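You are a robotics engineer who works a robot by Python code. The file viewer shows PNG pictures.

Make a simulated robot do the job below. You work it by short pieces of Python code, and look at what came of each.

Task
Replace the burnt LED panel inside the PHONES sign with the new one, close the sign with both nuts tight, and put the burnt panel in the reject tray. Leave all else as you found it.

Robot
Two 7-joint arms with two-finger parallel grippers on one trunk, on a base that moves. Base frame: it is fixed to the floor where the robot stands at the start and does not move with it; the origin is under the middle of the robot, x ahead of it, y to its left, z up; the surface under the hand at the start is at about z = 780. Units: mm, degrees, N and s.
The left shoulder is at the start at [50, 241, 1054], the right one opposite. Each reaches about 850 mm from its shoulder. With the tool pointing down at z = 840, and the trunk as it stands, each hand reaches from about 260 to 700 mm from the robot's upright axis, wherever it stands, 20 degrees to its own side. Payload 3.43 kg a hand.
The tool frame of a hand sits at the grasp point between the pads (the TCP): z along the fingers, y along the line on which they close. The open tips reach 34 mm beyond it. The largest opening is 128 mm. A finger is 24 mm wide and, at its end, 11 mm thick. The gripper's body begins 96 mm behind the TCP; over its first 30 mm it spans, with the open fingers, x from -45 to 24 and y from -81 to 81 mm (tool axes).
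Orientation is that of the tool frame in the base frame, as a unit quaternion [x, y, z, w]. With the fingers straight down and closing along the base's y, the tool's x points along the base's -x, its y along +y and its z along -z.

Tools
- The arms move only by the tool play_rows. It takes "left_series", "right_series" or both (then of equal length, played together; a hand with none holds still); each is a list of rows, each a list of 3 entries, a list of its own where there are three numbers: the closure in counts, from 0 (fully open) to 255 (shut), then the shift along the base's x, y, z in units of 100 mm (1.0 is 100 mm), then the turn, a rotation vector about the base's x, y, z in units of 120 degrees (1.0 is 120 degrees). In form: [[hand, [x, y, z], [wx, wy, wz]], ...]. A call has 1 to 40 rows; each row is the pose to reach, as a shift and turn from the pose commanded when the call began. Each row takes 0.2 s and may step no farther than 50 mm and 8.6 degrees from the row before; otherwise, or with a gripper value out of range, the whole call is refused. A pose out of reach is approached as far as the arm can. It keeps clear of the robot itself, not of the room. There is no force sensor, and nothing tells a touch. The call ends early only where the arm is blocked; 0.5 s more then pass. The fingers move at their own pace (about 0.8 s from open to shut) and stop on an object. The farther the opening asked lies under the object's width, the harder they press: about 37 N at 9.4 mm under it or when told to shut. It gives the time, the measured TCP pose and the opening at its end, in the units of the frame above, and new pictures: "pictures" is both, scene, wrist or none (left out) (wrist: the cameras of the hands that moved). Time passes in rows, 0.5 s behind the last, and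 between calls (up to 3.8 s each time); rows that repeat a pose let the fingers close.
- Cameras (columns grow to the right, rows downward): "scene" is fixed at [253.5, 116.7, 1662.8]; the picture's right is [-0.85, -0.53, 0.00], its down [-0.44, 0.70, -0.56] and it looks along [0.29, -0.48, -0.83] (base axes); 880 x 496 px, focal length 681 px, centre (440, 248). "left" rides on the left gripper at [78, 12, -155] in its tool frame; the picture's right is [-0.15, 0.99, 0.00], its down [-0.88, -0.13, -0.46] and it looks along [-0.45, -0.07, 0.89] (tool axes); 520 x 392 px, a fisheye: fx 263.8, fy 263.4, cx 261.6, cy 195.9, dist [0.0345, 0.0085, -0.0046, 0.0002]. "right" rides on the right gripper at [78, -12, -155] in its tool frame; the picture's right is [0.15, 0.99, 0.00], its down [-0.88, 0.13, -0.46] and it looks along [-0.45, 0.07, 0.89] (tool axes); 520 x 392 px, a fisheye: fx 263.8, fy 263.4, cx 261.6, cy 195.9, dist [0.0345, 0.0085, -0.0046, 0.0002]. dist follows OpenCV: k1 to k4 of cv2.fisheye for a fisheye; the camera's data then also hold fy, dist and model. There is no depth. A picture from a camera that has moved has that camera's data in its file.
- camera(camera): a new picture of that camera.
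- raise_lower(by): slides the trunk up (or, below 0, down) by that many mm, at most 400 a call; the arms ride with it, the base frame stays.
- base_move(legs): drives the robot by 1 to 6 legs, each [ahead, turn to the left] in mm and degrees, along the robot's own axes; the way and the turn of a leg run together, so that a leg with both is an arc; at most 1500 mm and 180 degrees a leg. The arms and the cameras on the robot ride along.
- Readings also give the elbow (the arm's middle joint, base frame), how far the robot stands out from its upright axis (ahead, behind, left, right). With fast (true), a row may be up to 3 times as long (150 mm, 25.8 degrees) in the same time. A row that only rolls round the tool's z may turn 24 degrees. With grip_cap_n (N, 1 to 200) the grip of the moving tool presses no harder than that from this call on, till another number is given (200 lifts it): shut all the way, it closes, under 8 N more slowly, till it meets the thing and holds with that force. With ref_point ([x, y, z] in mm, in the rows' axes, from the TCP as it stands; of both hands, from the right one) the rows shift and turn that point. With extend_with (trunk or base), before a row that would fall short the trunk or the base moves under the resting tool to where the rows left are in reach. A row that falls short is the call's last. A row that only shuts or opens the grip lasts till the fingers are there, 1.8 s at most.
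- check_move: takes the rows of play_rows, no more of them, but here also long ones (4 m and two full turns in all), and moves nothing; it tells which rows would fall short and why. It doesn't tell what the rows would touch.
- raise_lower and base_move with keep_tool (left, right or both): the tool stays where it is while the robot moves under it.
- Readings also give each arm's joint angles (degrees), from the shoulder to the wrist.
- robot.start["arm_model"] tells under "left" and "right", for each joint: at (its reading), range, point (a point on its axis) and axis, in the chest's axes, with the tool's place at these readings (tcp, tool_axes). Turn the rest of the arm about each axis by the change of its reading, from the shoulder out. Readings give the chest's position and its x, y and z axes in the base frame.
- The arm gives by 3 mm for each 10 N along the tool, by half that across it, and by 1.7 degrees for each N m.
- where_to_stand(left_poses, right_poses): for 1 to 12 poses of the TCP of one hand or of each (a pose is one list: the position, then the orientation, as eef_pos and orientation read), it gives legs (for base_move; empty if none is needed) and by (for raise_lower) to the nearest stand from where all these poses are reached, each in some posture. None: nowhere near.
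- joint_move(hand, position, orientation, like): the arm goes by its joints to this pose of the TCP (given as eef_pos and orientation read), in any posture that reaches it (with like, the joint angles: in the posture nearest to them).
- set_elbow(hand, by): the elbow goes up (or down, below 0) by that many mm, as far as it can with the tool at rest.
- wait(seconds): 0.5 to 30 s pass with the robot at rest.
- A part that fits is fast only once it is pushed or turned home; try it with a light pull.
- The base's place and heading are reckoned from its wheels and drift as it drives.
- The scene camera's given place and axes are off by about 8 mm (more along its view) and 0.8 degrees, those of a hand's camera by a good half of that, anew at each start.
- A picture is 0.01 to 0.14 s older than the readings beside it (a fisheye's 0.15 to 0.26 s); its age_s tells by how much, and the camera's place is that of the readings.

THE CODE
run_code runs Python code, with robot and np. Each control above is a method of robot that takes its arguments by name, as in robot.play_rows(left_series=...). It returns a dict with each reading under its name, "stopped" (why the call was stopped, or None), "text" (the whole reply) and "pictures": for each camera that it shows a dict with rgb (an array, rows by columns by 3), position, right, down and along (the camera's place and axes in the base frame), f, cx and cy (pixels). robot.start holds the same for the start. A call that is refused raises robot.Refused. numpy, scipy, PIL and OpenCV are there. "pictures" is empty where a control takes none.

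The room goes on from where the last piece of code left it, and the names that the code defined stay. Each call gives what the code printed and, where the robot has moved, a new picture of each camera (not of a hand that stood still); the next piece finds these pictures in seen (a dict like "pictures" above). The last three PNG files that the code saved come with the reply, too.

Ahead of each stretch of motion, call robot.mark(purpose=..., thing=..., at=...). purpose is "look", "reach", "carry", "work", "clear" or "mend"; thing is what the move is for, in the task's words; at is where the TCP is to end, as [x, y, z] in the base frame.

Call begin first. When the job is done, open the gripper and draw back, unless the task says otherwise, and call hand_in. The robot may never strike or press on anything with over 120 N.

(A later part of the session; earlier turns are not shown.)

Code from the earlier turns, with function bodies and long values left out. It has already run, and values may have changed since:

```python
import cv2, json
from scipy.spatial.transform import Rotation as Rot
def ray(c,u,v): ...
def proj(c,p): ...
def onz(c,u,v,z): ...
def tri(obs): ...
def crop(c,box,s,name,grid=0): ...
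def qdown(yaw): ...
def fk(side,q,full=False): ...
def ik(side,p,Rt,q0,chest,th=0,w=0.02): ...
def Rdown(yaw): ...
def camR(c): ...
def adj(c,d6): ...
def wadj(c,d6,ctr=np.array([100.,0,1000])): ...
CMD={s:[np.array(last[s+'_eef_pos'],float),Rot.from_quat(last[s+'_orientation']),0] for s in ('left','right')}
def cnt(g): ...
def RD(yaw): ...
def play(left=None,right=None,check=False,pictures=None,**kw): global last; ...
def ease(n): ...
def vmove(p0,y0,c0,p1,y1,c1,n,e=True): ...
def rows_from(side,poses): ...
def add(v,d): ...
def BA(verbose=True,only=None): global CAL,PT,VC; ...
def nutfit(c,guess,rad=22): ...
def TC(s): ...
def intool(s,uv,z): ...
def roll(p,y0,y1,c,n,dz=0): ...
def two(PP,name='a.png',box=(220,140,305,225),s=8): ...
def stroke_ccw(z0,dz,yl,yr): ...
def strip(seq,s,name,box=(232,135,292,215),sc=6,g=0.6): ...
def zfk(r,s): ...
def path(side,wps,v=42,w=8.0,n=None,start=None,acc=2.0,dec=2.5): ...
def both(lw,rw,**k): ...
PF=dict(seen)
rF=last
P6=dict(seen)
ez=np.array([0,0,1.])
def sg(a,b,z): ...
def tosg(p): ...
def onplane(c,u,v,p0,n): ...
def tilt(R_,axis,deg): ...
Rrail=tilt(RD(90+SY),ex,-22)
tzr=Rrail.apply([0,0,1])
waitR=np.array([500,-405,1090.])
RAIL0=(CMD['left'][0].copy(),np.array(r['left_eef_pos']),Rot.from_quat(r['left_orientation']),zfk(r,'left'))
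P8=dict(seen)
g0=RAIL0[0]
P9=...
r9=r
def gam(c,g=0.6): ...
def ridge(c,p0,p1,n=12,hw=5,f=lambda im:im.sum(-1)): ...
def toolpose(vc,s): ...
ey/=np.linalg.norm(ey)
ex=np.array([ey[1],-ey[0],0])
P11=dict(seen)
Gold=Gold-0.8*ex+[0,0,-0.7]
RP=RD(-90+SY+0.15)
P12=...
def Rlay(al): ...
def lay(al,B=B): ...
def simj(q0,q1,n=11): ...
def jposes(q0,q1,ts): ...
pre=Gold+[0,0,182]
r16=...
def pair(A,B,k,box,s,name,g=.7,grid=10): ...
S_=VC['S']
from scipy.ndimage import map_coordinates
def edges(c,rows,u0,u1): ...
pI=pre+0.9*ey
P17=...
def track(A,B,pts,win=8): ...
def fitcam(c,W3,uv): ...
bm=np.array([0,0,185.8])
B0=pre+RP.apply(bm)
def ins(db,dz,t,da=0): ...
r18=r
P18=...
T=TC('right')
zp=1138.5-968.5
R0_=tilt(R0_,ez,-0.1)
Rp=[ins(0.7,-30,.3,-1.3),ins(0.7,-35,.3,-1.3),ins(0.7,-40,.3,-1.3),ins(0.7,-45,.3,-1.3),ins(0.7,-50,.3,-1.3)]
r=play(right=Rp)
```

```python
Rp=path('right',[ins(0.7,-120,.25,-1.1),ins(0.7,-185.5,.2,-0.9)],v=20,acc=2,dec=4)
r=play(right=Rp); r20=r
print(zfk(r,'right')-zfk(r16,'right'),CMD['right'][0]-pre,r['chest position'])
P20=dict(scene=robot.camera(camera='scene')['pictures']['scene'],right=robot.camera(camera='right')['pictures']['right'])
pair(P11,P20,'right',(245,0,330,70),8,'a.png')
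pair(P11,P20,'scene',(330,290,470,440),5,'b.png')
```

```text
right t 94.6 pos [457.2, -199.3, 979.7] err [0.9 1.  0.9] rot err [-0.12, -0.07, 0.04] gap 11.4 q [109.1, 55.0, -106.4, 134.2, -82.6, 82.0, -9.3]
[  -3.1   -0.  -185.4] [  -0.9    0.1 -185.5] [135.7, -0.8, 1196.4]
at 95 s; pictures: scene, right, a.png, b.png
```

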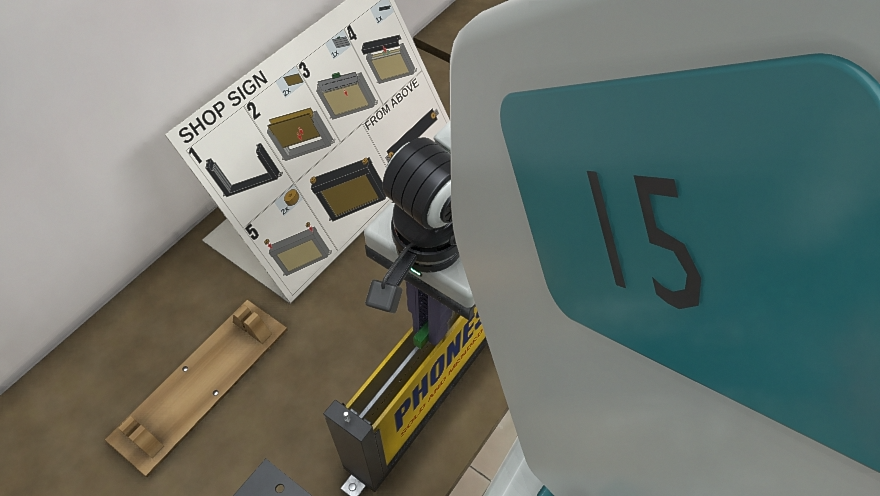

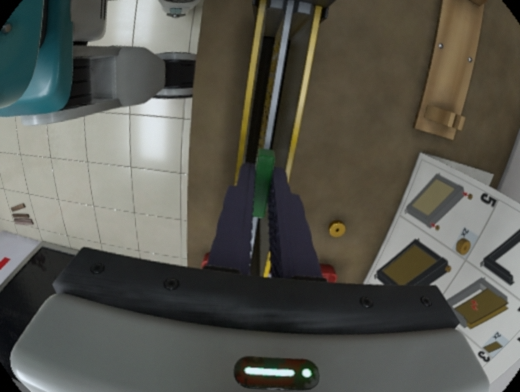

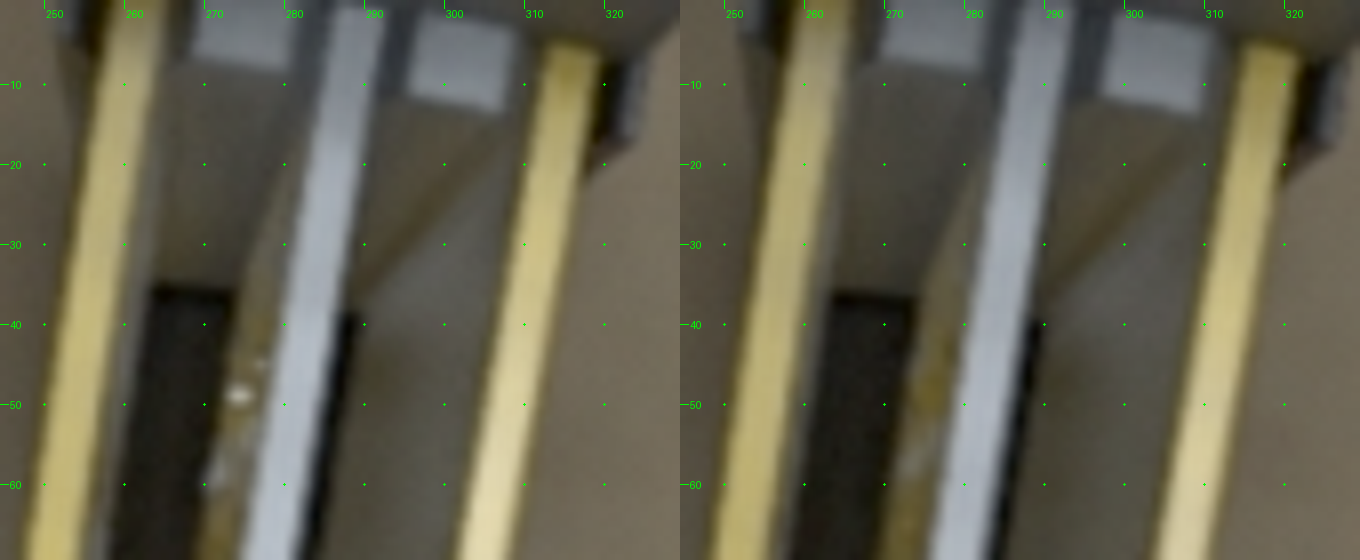

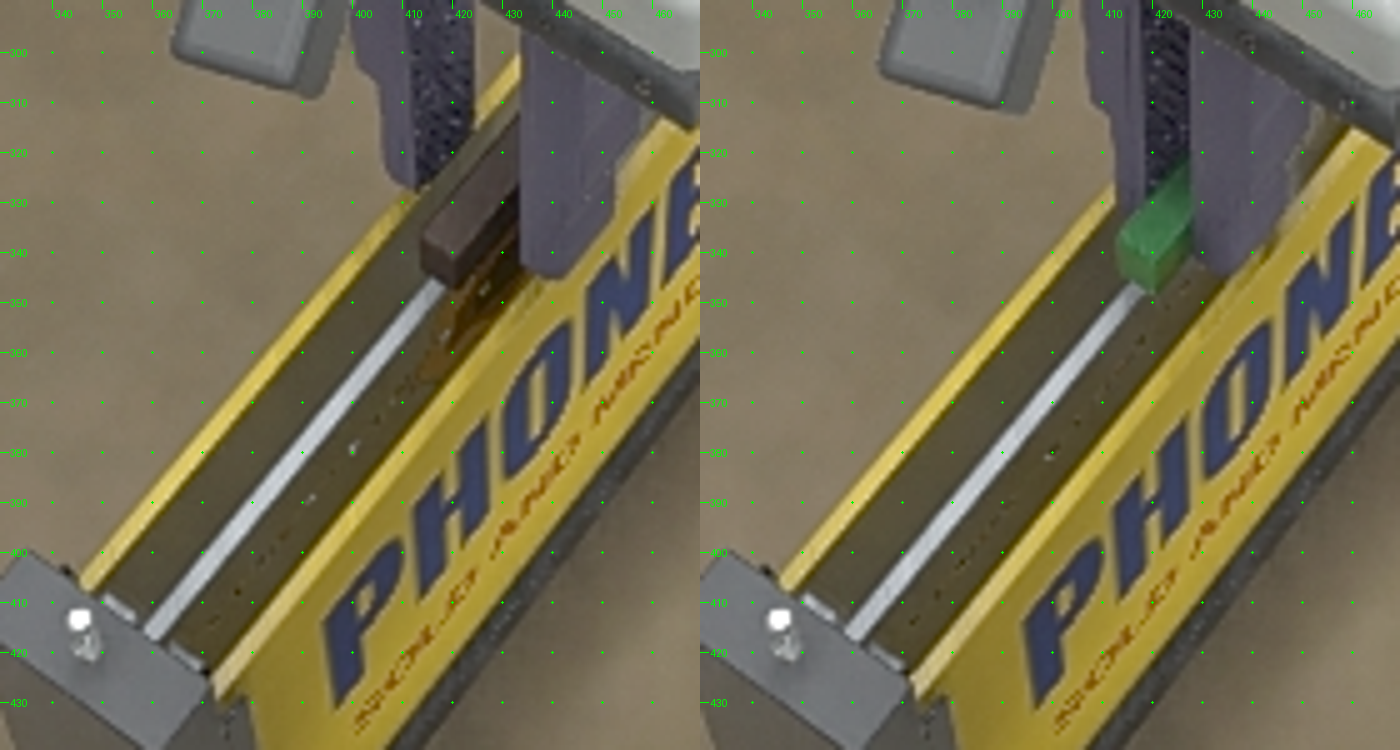

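```python
pe,Re,_=ins(0.7,-188,.2,-0.9)
Rp=[(pe,Re,255),(pe+[0,0,0.1],Re,255)]
r=play(right=Rp); print(zfk(r,'right')-zfk(r16,'right'))
robot.mark(purpose="clear",thing="new LED panel",at=waitR.tolist())
pe2=pe+[0,0,4]
Rp=[(pe2,Re,215),(pe2,Re,200)]+path('right',[(pe2+[0,0,40],RP,195),(sg(10,-60,1075),RP,170),(waitR-[1.5,0,0],RP,160)],start=[pe2,Re,200])
Lp=[(CMD['left'][0],Rrail,255)]*5+path('left',[(g0+[0,0,58],Rrail,255)],v=38,dec=4)
for a,b in zip(Lp,Rp+[Rp[-1]]*20): print(tosg(a[0]),tosg(b[0]))
robot.mark(purpose="carry",thing="top rail back onto the sign",at=g0.tolist())
r=play(left=Lp,right=Rp); r21=r
print(zfk(r,'left'),zfk(r9,'left'),r9['left_eef_pos'],r['left_joint angles'],r9['left_joint angles'])
```

```text
right t 95.2 pos [457.3, -199.4, 979.7] err [1.  0.9 3.3] rot err [-0.12, -0.07, 0.04] gap 11.4 q [109.1, 55.0, -106.4, 134.2, -82.6, 82.0, -9.3]
[  -3.2   -0.2 -185.3]
[ -13.1  399.9 1055. ] [ -1.5  -0.4 980.3]
[ -13.1  399.9 1055. ] [ -1.5  -0.4 980.3]
[ -13.1  399.9 1055. ] [ -1.5  -0.4 990.5]
[ -13.1  399.9 1055. ] [  -1.5   -0.5 1021.1]
[ -13.1  399.9 1055. ] [   2.4  -22.1 1054.3]
[ -12.8  391.  1054.7] [   9.3  -56.8 1074.1]
[ -11.9  364.4 1053.7] [  19.   -95.7 1082. ]
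[ -10.6  328.8 1052.4] [  30.6 -134.5 1086.9]
[  -9.4  293.3 1051.1] [  42.8 -171.2 1089.4]
[  -8.2  257.7 1049.8] [  50.9 -194.4 1090. ]
[  -7.   222.2 1048.6] [  53.6 -202.1 1090. ]
[  -5.7  186.6 1047.3] [  53.6 -202.1 1090. ]
[  -4.5  151.1 1046. ] [  53.6 -202.1 1090. ]
[  -3.3  115.5 1044.7] [  53.6 -202.1 1090. ]
[  -2.    80.  1043.4] [  53.6 -202.1 1090. ]
[  -1.    48.9 1042.3] [  53.6 -202.1 1090. ]
[  -0.2   26.7 1041.5] [  53.6 -202.1 1090. ]
[   0.2   13.3 1041. ] [  53.6 -202.1 1090. ]
[   0.4    8.9 1040.8] [  53.6 -202.1 1090. ]
left t 99.7 pos [458.0, -192.6, 1039.5] err [-0.7 -1.5 -1.3] rot err [-0.19, -0.05, 0.01] gap 57.1 q [107.2, -4.5, -93.8, 93.7, -74.4, 61.8, 3.5]
right t 99.7 pos [499.1, -404.6, 1090.6] err [0.6 0.4 0.6] rot err [0.08, -0.08, 0.23] gap 47.9 q [120.5, 79.8, -98.4, 111.5, -76.7, 107.8, -53.5]
[ 458.1 -192.3 1039.9] [ 458.4 -191.2 1038. ] [458.4, -191.9, 1040.3] [107.2, -4.5, -93.8, 93.7, -74.4, 61.8, 3.5] [107.2, -4.4, -94.0, 94.0, -74.5, 61.6, 3.7]
at 100 s; pictures: scene, right, left
```

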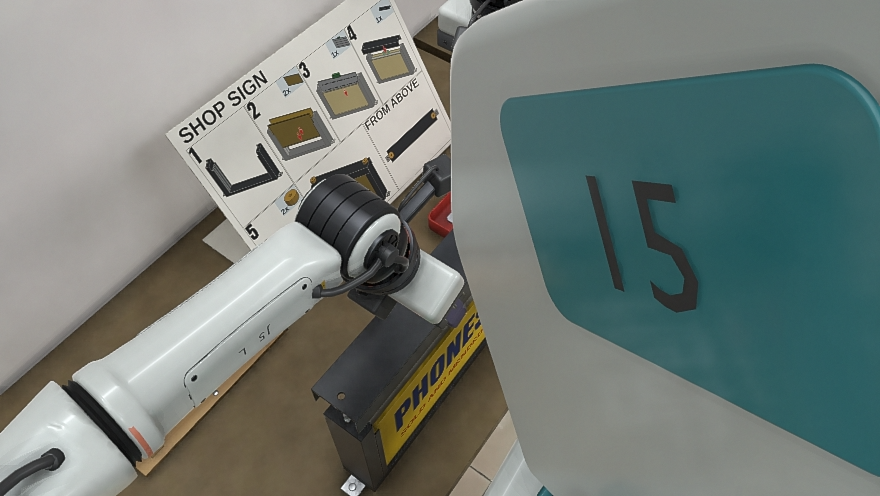

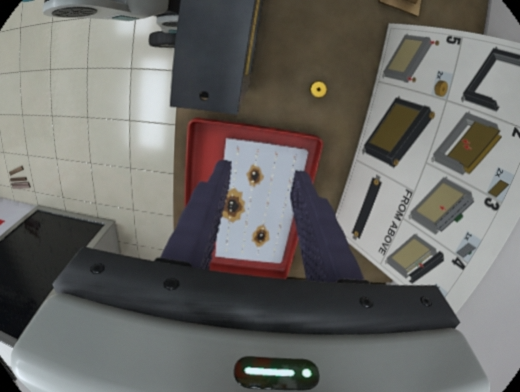

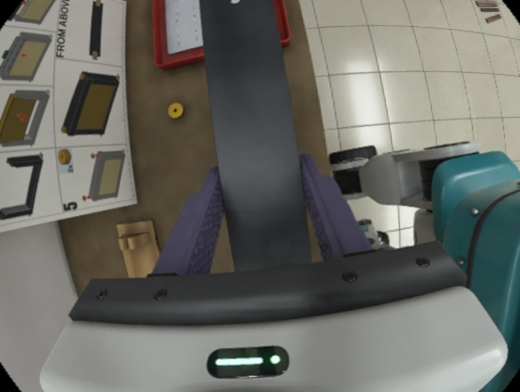

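```python
P21=dict(seen)
pair(P9,P21,'scene',(305,380,365,440),11,'a.png')
pair(P9,P21,'right',(160,70,250,125),7,'b.png')
pair(P8,P21,'left',(190,0,290,50),7,'c.png')
def blob(c,g,rad,dark=True,ch=None):
    im=cv2.resize(c['rgb'],None,fx=8,fy=8,interpolation=cv2.INTER_CUBIC).astype(float)
    Y,X=np.mgrid[:im.shape[0],:im.shape[1]]; X=(X+.5)/8-.5; Y=(Y+.5)/8-.5
    d=np.hypot(X-g[0],Y-g[1]); ref=np.median(im[(d>rad)&(d<rad+2)],axis=0)
    df=np.linalg.norm(im-ref,axis=-1); m=((df>np.percentile(df[d<rad*.6],50)*.5)&(d<rad)).astype(np.uint8)
    cs,_=cv2.findContours(m,cv2.RETR_EXTERNAL,cv2.CHAIN_APPROX_NONE); c0=cv2.convexHull(max(cs,key=len)); M=cv2.moments(c0)
    return (M['m10']/M['m00']+.5)/8-.5,(M['m01']/M['m00']+.5)/8-.5
for nm,PP,g in (('9',P9,(200.8,95)),('21',P21,(204.5,96))):
    h=blob(PP['scene'],(341,396.5),6.5); hr=blob(PP['right'],g,7)
    print(nm,np.round(h,2).tolist(),tosg(onz(S_,*h,1031.5)),np.round(hr,2).tolist(),tosg(onz(adj(PP['right'],CAL['right']),*hr,1031.5)))
print('seated left hole',tosg(onz(S_,347.2,418.7,973.5)),'stud',tosg(onz(S_,345.4,413.3,988)))
f=[(317.5,88),(387,22),(188,122),(320,138)]; print(track(P9['right'],P21['right'],f)-f)
```

```text
9 [340.2, 394.72] [   2.1  143.3 1031.5] [200.83, 94.75] [  -0.4 -145.7 1031.5]
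21 [341.08, 395.21] [   1.   143.2 1031.5] [203.48, 94.96] [   0.3 -146.5 1031.5]
seated left hole [ -0.1 145.  973.5] stud [  0.4 144.9 988. ]
[[ 0.6  1.3]
 [ 1.2  2.8]
 [ 0.3 -0.6]
 [-0.2  0.9]]
at 100 s; pictures: a.png, b.png, c.png
```

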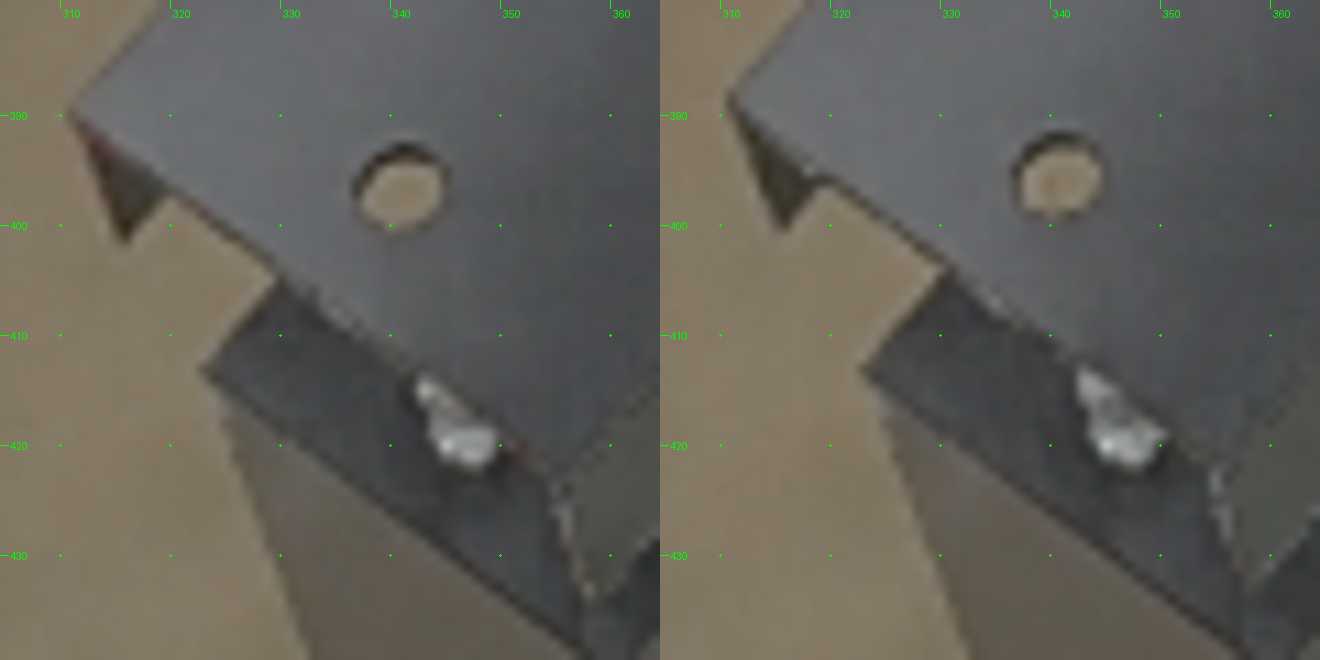

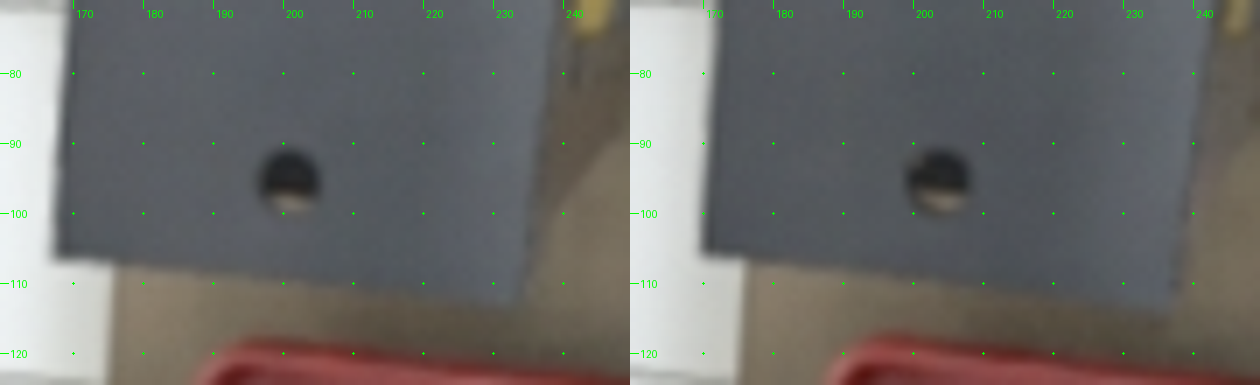

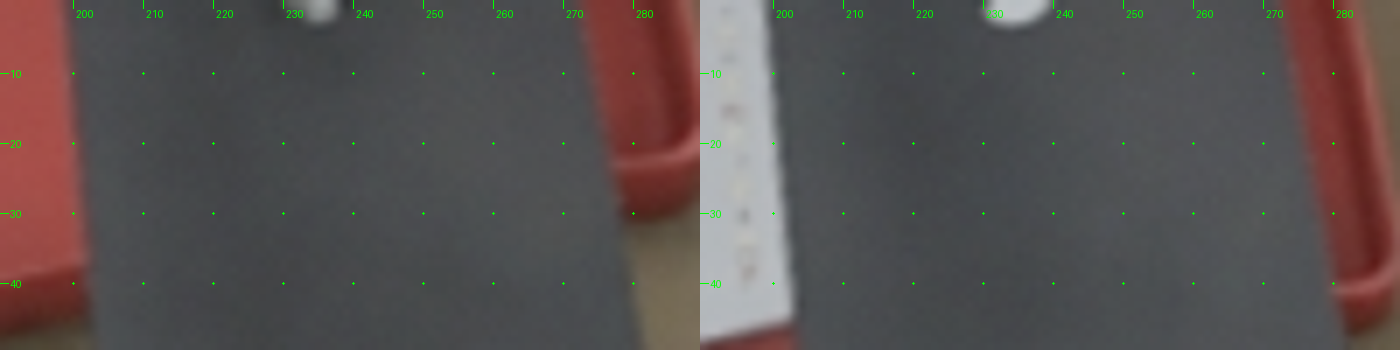

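```python
g1=g0+1.1*ey-0.3*ex
Lp=path('left',[(g1+[0,0,45],Rrail,255),(g1+[0,0,19],Rrail,255)],v=12)
r=play(left=Lp); r22=r
P22=dict(scene=robot.camera(camera='scene')['pictures']['scene'],right=robot.camera(camera='right')['pictures']['right'])
pair(P8,P22,'scene',(310,390,375,450),10,'a.png')
pair(P8,P22,'right',(175,70,250,120),9,'b.png')
print(zfk(r,'left'))
```

```text
left t 101.4 pos [457.5, -190.3, 1000.9] err [-1.  -0.3 -0.9] rot err [-0.27, 0.03, -0.0] gap 57.1 q [104.1, -4.7, -97.9, 95.6, -78.7, 57.8, 5.3]
[ 456.5 -189.9  999.9]
at 101 s; pictures: scene, left, a.png, b.png
```

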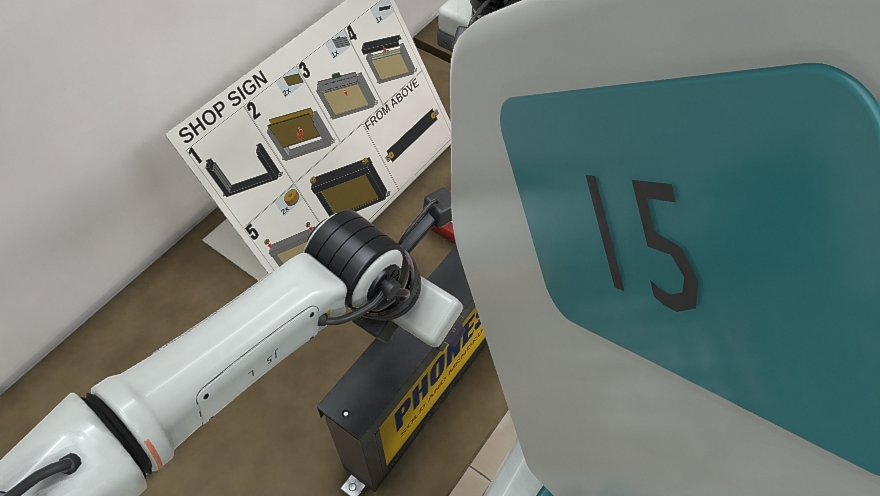

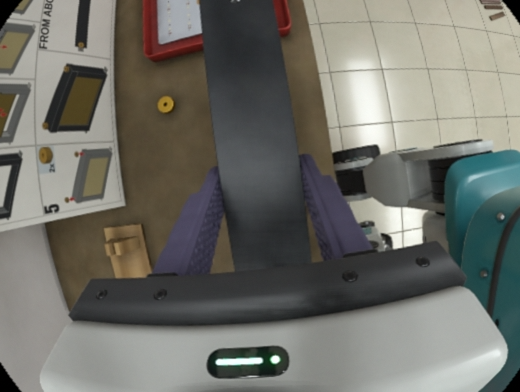

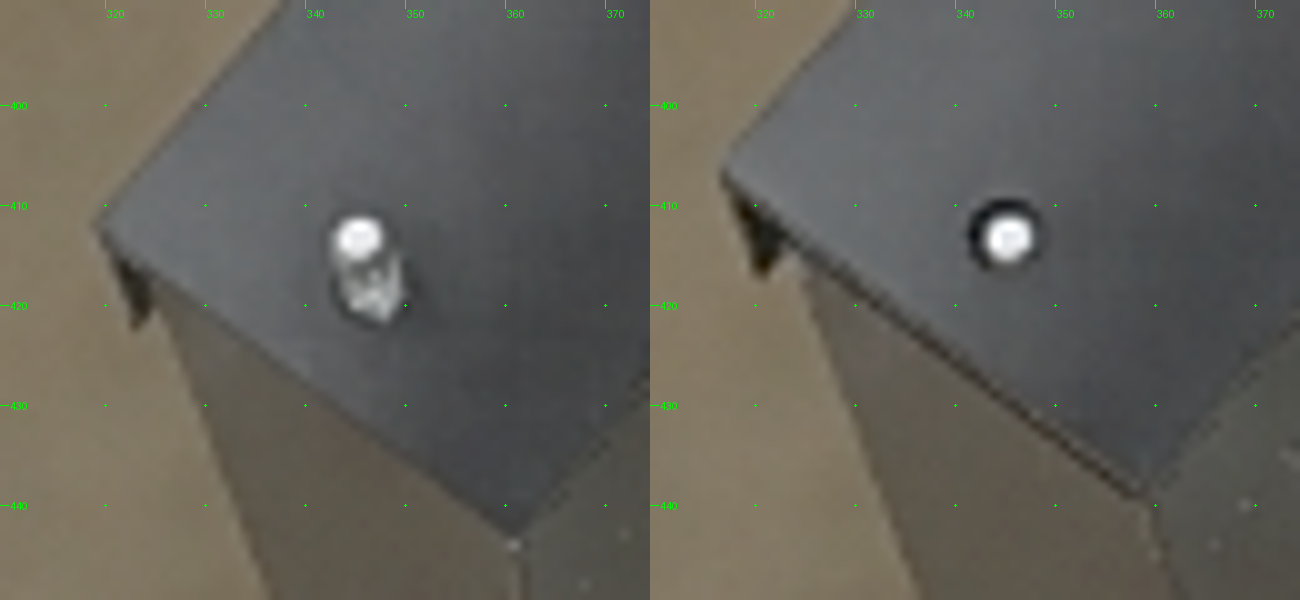

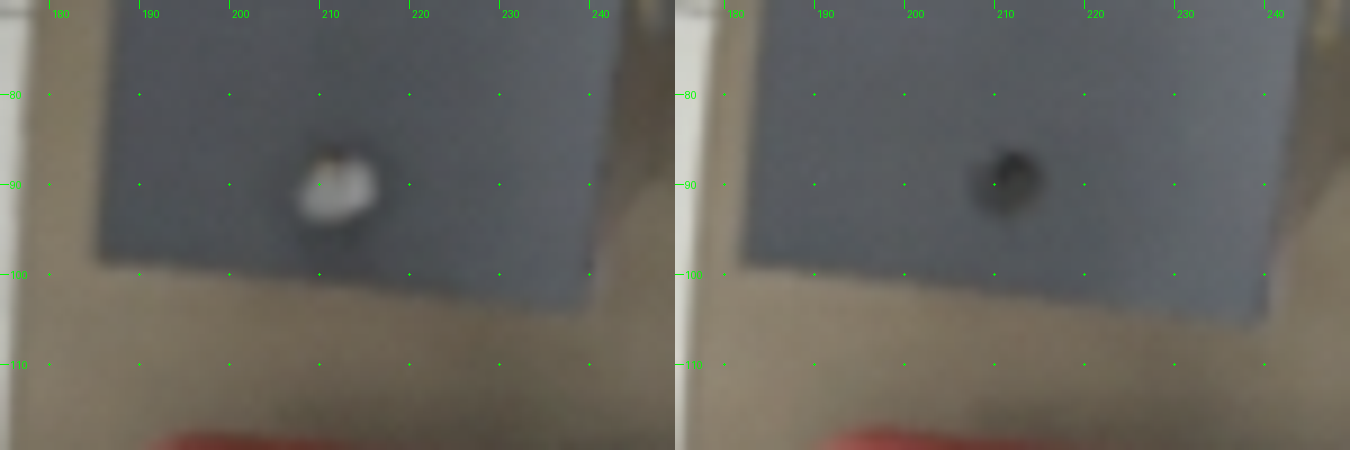

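```python
g2=g0+0.6*ey-0.1*ex
Lp=[(g2+[0,0,z],Rrail,255) for z in (16,12,7,3,0,-1.5)]
r=play(left=Lp); r23=r
P23=dict(scene=robot.camera(camera='scene')['pictures']['scene'],right=robot.camera(camera='right')['pictures']['right'])
pair(P8,P23,'scene',(310,390,375,450),10,'a.png')
pair(P8,P23,'right',(175,70,250,120),9,'b.png')
print(zfk(r,'left'),RAIL0)
```

```text
left t 102.8 pos [457.2, -190.4, 980.7] err [-1.5  0.1 -0.6] rot err [-0.27, 0.03, -0.0] gap 57.1 q [102.4, -5.2, -99.7, 95.4, -80.5, 56.1, 5.5]
[ 456.7 -191.2  982. ] (array([ 458.7, -191.1,  982.8]), array([ 458.3, -191.7,  981.3]), Rotation.from_matrix(array([[-0.1, -1. , -0. ],
                            [-0.9,  0.1, -0.4],
                            [ 0.4,  0. , -0.9]])), array([ 458. , -190.7,  980.8]))
at 103 s; pictures: scene, left, a.png, b.png
```

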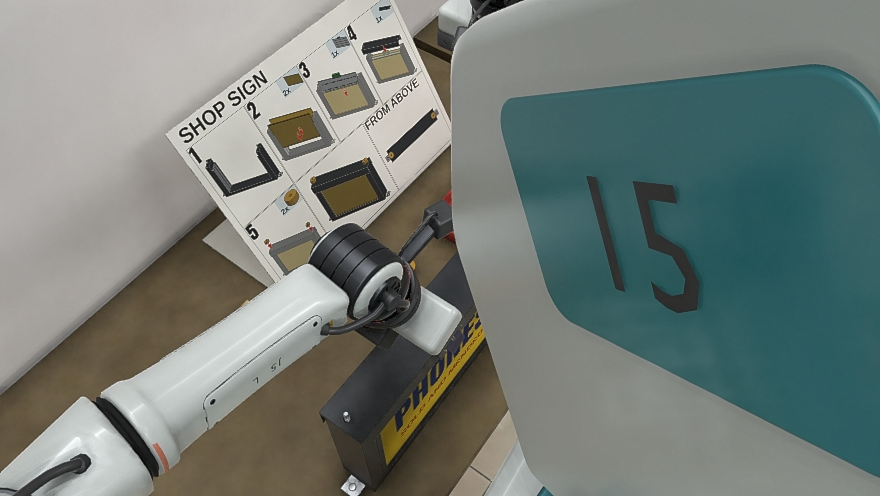

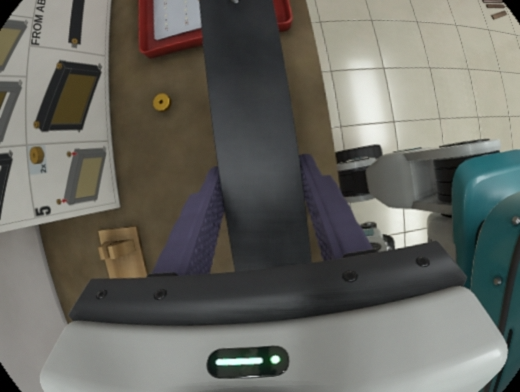

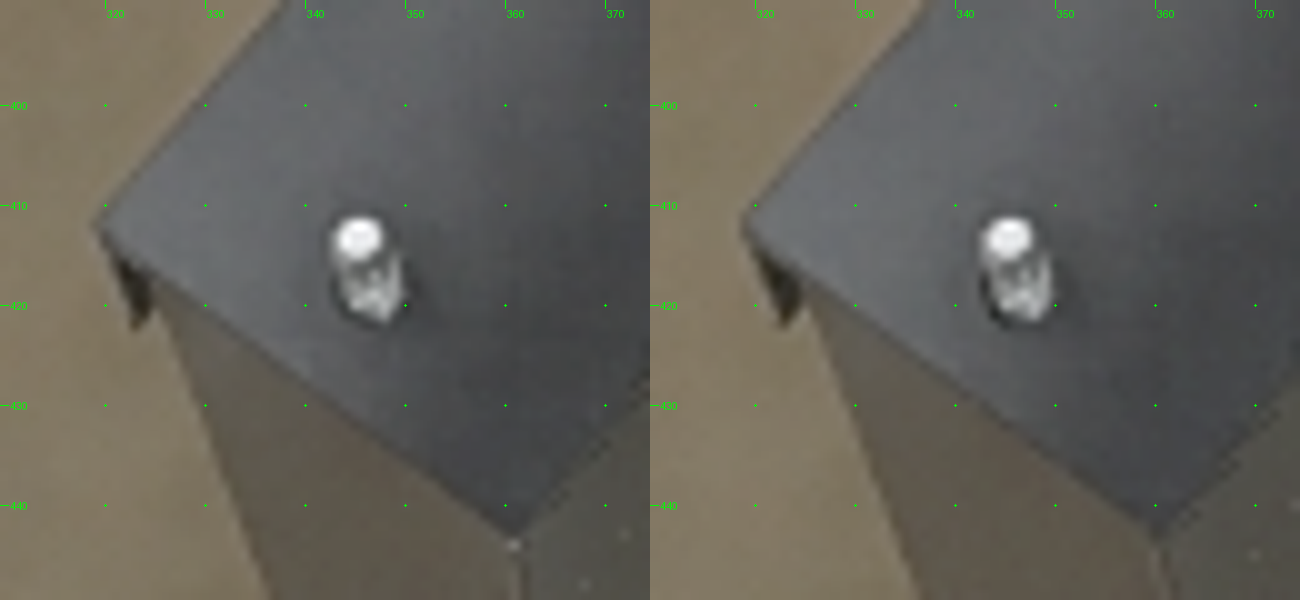

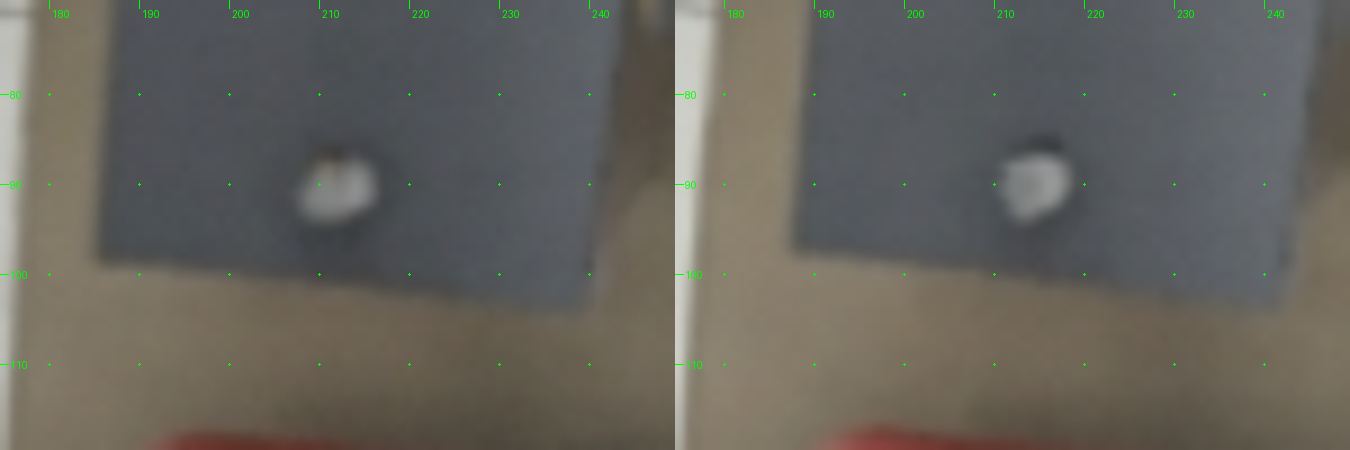

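```python
robot.mark(purpose="reach",thing="both nuts on the table",at=[454,94,817])
cl=CMD['left'][0]; pkL=np.array([454.2,93.7,817.]); pkR=np.array([589.6,-341.8,815.])
CMD['left'][2]=90
Lw=[(cl-25*tzr,Rrail,90),(cl-60*tzr,Rrail,90),([460,-85,1066],tilt(RD(102),ex,-17),110),([457,55,1020],tilt(RD(140),ex,-6),150),(pkL+[0,0,100],RD(172),160),(pkL+[0,0,24],RD(180),160)]
Rw=[([575,-350,1030],RD(-94),160),(pkR+[0,0,100],RD(-94),160),(pkR+[0,0,24],RD(-94),160)]
Lp,Rp=both(Lw,Rw)
Lp=[(cl,Rrail,90)]+Lp; Rp=[(CMD['right'][0],CMD['right'][1],160)]+Rp
for a,b in zip(Lp,Rp): print(tosg(a[0]),tosg(b[0]))
r=play(left=Lp,right=Rp,check=True)
if 'every row' in r['text']:
    r=play(left=Lp,right=Rp); r24=r
```

```text
[  0.3   9.5 981.3] [  53.6 -202.1 1090. ]
[  0.3  13.4 990.9] [  57.5 -198.8 1088.6]
[   0.4   24.  1019.8] [  68.9 -189.3 1083.9]
[  -0.7   48.3 1048.2] [  83.8 -176.9 1076.2]
[  -3.2   86.9 1062. ] [  98.1 -165.  1066.7]
[  -5.7  124.3 1065.8] [ 111.4 -154.1 1054.8]
[  -8.2  157.7 1061.9] [ 122.5 -145.3 1039.6]
[ -10.8  189.7 1053.9] [ 129.  -140.7 1020.5]
[ -13.3  218.4 1042.9] [ 133.1 -138.  1000.2]
[ -15.6  241.7 1030.2] [ 136.1 -136.   979.6]
[ -17.3  257.8 1016.5] [ 138.4 -134.6  958.9]
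[-18.9 271.  997.8] [ 139.9 -133.6  938.1]
[-20.5 282.4 973.6] [ 140.5 -133.2  917.3]
[-21.7 290.3 945.2] [ 140.5 -133.2  896.4]
[-22.1 292.8 913. ] [ 140.5 -133.2  875.5]
[-22.1 292.8 873.9] [ 140.5 -133.2  855.7]
[-22.1 292.8 849.2] [ 140.5 -133.2  843.2]
[-22.1 292.8 841. ] [ 140.5 -133.2  839. ]
every row is in reach
left t 107.4 pos [454.5, 93.2, 839.9] err [ 0.3 -0.5 -1.1] rot err [0.23, -0.23, 0.0] gap 47.5 q [102.5, 21.2, -128.4, 122.9, -99.0, 55.8, 100.6]
right t 107.4 pos [590.3, -341.2, 838.6] err [ 0.7  0.6 -0.4] rot err [0.01, 0.16, 0.19] gap 47.9 q [91.9, 58.7, -114.7, 97.1, -91.9, 67.0, -47.8]
at 107 s; pictures: scene, right, left
```

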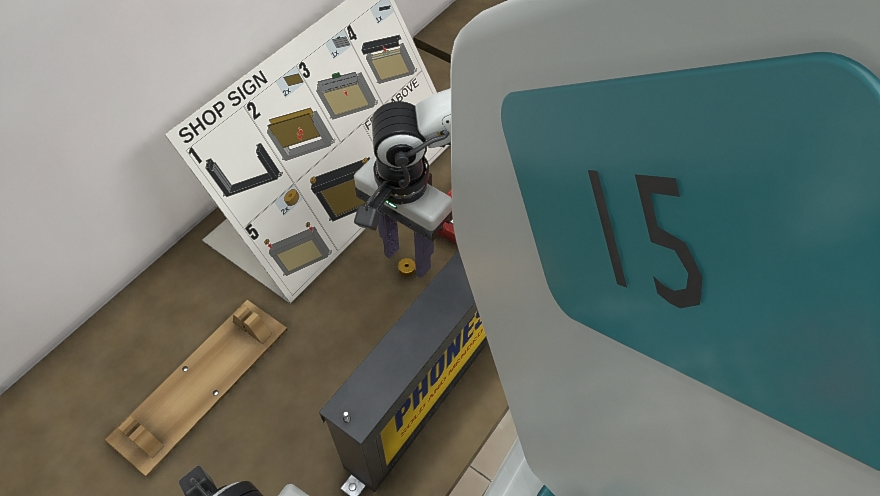

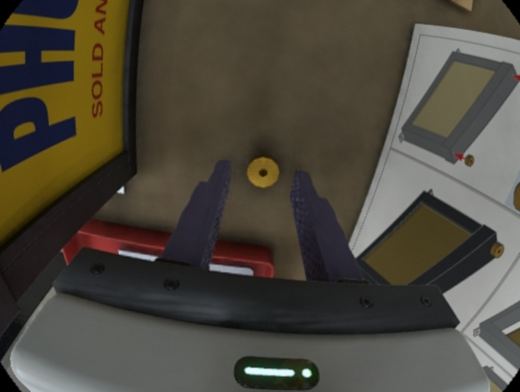

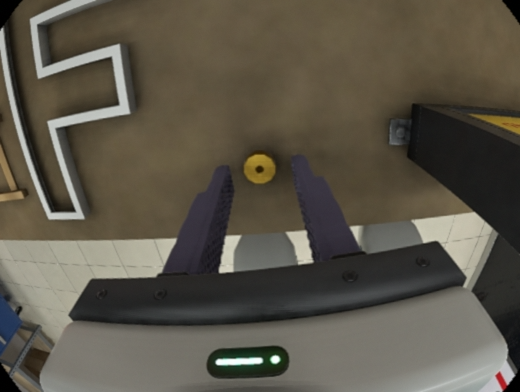

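```python
P24=dict(seen)
def hole(c,g):
    im=cv2.resize(c['rgb'],None,fx=8,fy=8,interpolation=cv2.INTER_CUBIC).astype(float)[...,:2].sum(-1)
    Y,X=np.mgrid[:im.shape[0],:im.shape[1]]; X=(X+.5)/8-.5; Y=(Y+.5)/8-.5
    d=np.hypot(X-g[0],Y-g[1]); ref=np.median(im[(d>6.5)&(d<8.5)]); lo=np.percentile(im[d<4],20)
    m=(im<(ref+lo)/2)&(d<6.5); return X[m].mean(),Y[m].mean()
for s,g,gf in (('left',(259.5,169),(261.5,181)),('right',(263,172.5),(261,187.5))):
    uv,ab=nutfit(P24[s],g,20); h=hole(P24[s],g); print(s,np.round(uv,1),np.round(h,1),np.round(ab,1),[intool(s,h,z) for z in (43,44.5)])
    h=hole(PF[s],gf); print('  free',np.round(h,1),intool(s,h,21),'axis px',proj(TC(s),[0,0,21]))
    h=hole(P6[s],gf); print('  put',np.round(h,1),intool(s,h,19.5))
two(P24,box=(220,130,305,215))
```

```text
left [259.1 168.1] [259.1 169. ] [29.9 30.6] [array([ 0.4, -1.3, 43. ]), array([-0.2, -1.4, 44.5])]
  free [261.5 182.3] [-1.7  0.3 21. ] axis px [260.8 180.3]
  put [261.4 182.4] [-1.   0.3 19.5]
right [262.6 171.9] [262.8 172.3] [30.3 31.4] [array([ 2.3,  0.6, 43. ]), array([ 1.7,  0.7, 44.5])]
  free [261. 188.] [-1.6 -0.3 21. ] axis px [261.7 186.1]
  put [260.8 188. ] [-0.9 -0.5 19.5]
at 107 s; pictures: a.png
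```

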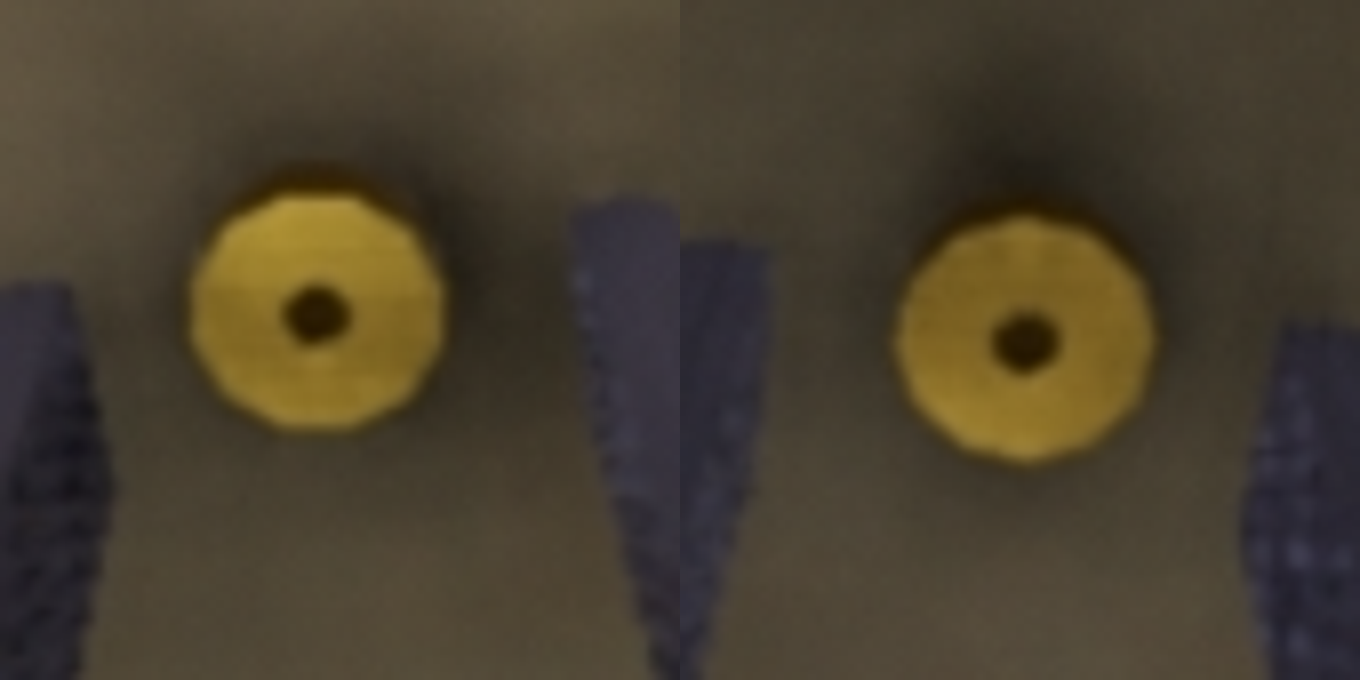

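```python
gl=CMD['left'][0]+[0,1.5,-23.3]; gr=CMD['right'][0]+2.0*ey+0.9*ex+[0,0,-22.5]
Lp,Rp=both([(gl+[0,0,12],RD(180),170),(gl,RD(180),175)],[(gr+[0,0,12],RD(-94),170),(gr,RD(-94),175)],v=14)
Lp+=[(gl,RD(180),255)]; Rp+=[(gr,RD(-94),255)]
r=play(left=Lp,right=Rp,pictures='wrist'); P25=r['pictures']
for s,gf in (('left',(261.5,181)),('right',(261,187))):
    h=hole(P25[s],gf); print(s,np.round(h,1),intool(s,h,21))
ok=all(24<r[s+'_finger_gap']<27 for s in CMD)
hvL=np.array([467.3,-55.0,1031.]); hvR=np.array([448.5,-344.6,1030.])
if ok:
    robot.mark(purpose="carry",thing="both nuts to their studs",at=hvL.tolist())
    Lw=[(gl+[0,0,60],RD(182),255),([457,70,1000],RD(208),255),([465,-25,1050],RD(234),255),(hvL+[0,0,12],RD(240),255),(hvL,RD(240),255)]
    Rw=[(gr+[0,0,80],RD(-90),255),([572,-342,1010],RD(-50),255),([480,-344,1050],RD(15),255),(hvR+[0,0,12],RD(27),255),(hvR,RD(28),255)]
    Lp,Rp=both(Lw,Rw,dec=3)
    for a,b in zip(Lp,Rp): print(tosg(a[0]),tosg(b[0]))
    r=play(left=Lp,right=Rp,check=True)
    if 'every row' in r['text']:
        r=play(left=Lp,right=Rp); r26=r
```

```text
left t 109.2 pos [452.9, 95.4, 816.0] err [-1.3  0.2 -1.7] rot err [-0.11, -0.46, -0.11] gap 25.8 q [98.8, 21.5, -129.1, 121.6, -103.4, 55.4, 101.7]
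right t 109.2 pos [591.2, -339.9, 816.7] err [ 0.6 -0.   0.2] rot err [0.09, 0.24, 0.19] gap 25.5 q [89.3, 57.3, -115.1, 95.2, -92.7, 64.6, -47.8]
left [261.2 179.1] [ 1.   0.5 21. ]
right [261.2 185.3] [ 0.5 -0.5 21. ]
[-22.2 294.3 823.1] [ 141.4 -131.2  826.6]
[-22.2 294.3 839.5] [ 141.4 -131.2  856.9]
[-22.2 294.3 861.3] [ 141.4 -131.2  897.1]
[-22.2 294.3 882.9] [ 140.4 -131.5  926.1]
[-22.  293.  904.5] [ 137.7 -132.   953. ]
[-21.5 290.4 926.1] [ 133.8 -132.8  976.5]
[-20.8 286.5 947.6] [ 129.  -133.7  995.4]
[-19.9 281.6 967.8] [ 123.9 -134.4 1008.4]
[-19.  275.9 985.3] [ 118.2 -135.1 1016.5]
[-17.9 269.8 999.2] [ 111.  -135.8 1023.9]
[ -16.6  261.6 1010.6] [ 102.3 -136.6 1030.6]
[ -14.8  249.6 1021.8] [  92.2 -137.4 1036.5]
[ -12.5  234.6 1032. ] [  80.9 -138.3 1041.5]
[ -10.   217.6 1040.5] [  68.5 -139.3 1045.4]
[  -7.4  199.5 1046.7] [  55.1 -140.4 1048.2]
[  -4.7  181.1 1049.8] [  40.8 -141.6 1049.7]
[  -1.9  160.9 1048.7] [  23.8 -143.  1049.6]
[   0.3  145.7 1044. ] [   3.3 -144.7 1045.5]
[   0.3  145.3 1034.6] [  -0.1 -144.9 1036.7]
[   0.3  145.3 1031. ] [  -0.1 -144.9 1030. ]
every row is in reach
left t 113.6 pos [466.8, -55.5, 1029.0] err [-0.5 -0.5 -2. ] rot err [0.02, -0.26, -0.25] gap 25.8 q [123.3, 1.5, -107.7, 102.9, -59.3, 69.1, 150.4]
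right t 113.6 pos [449.5, -344.6, 1028.6] err [ 1.   0.  -1.4] rot err [0.03, 0.36, 0.35] gap 25.5 q [111.0, 84.0, -96.7, 130.6, -78.8, 99.4, -161.1]
at 114 s; pictures: scene, right, left
```

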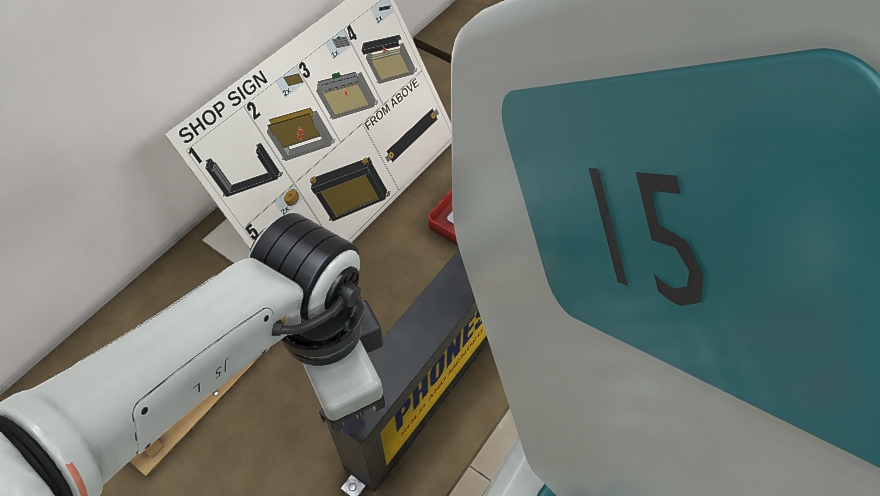

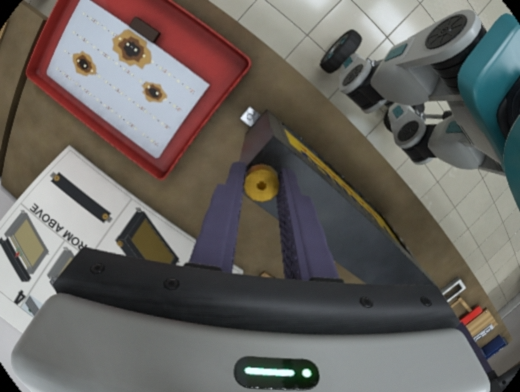

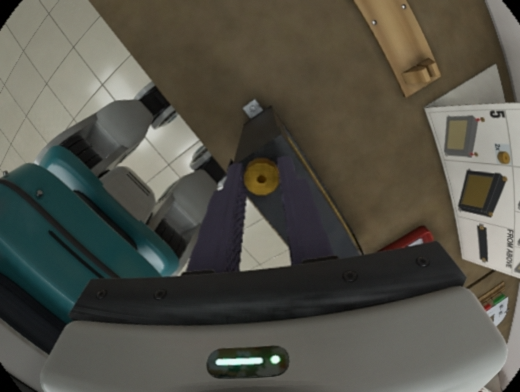

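```python
P26=dict(seen)
pair(PF,P26,'left',(225,90,305,215),8,'a.png',g=.55)
pair(PF,P26,'right',(230,100,310,225),8,'b.png',g=.55)
def relpose(s,A,B,feat):
    cA=adj(A[s],CAL[s]); uv0=[f[0] for f in feat]; uv1=track(A[s],B[s],uv0,7)
    W3=[onz(cA,*u,z) for u,z in feat]; cB,e=fitcam(cA,W3,uv1)
    print(s,np.round(e,1).tolist()); return toolpose(cA,s),toolpose(cB,s)
fl=[((253,108),783),((272,109),780),((282,140),974),((410,96),786),((377,21),787),((430,109),783),((468,136),830),((150,104),400),((201,152),780)]
fr=[((250,118),783),((268,114),780),((283,143),974),((249,65),804),((163,179),804),((24,73),804),((68,149),783),((345,28),0),((290,131),800)]
for s,f,gf in (('left',fl[:6],(261.5,182)),('right',fr[:7],(261,188))):
    (pa,Ra),(pb,Rb)=relpose(s,PF,P26,f)
    nA=intool(s,hole(PF[s],gf),20.8); nB=intool(s,hole(P26[s],(gf[0],gf[1]-3)),20.8)
    a=pa+Ra.apply(nA+[0,0,10]); b=pb+Rb.apply(nB+[0,0,16])
    print(s,'moved',pb-pa,'in hand',nA,nB,'stud - nut',a-b)
    a2=np.array(rF[s+'_eef_pos'])+Rot.from_quat(rF[s+'_orientation']).apply(nA); b2=np.array(r26[s+'_eef_pos'])+Rot.from_quat(r26[s+'_orientation']).apply(nB)
    print('  by readings',a2-b2,a2,'fk',zfk(rF,s)-zfk(r26,s))
```

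```text
left [[-0.0, -0.1], [-0.3, 0.3], [-0.0, -0.0], [-0.1, -0.2], [14.3, 24.8], [0.0, -0.3]]
left moved [ 0.5 -0.2 11.6] in hand [-1.6  0.3 20.8] [ 1.3  0.5 20.8] stud - nut [-2.3 -2.3 -5.6]
  by readings [ -0.2  -3.1 -12.7] [467.8 -57.7 995.5] fk [ -1.5  -1.  -12.5]
right [[0.1, 0.2], [-0.0, -0.4], [-0.1, -0.0], [0.1, 0.2], [0.0, 0.0], [-0.1, 0.1], [-0.0, -0.2]]
right moved [-1.4 -0.1 10.3] in hand [-1.5 -0.3 20.8] [ 0.6 -0.4 20.8] stud - nut [ 3.   1.  -4.4]
  by readings [ 1.2  0.2 -9.4] [ 450.3 -345.1  998.4] fk [ -1.2  -0.7 -10.8]
at 114 s; pictures: a.png, b.png
```

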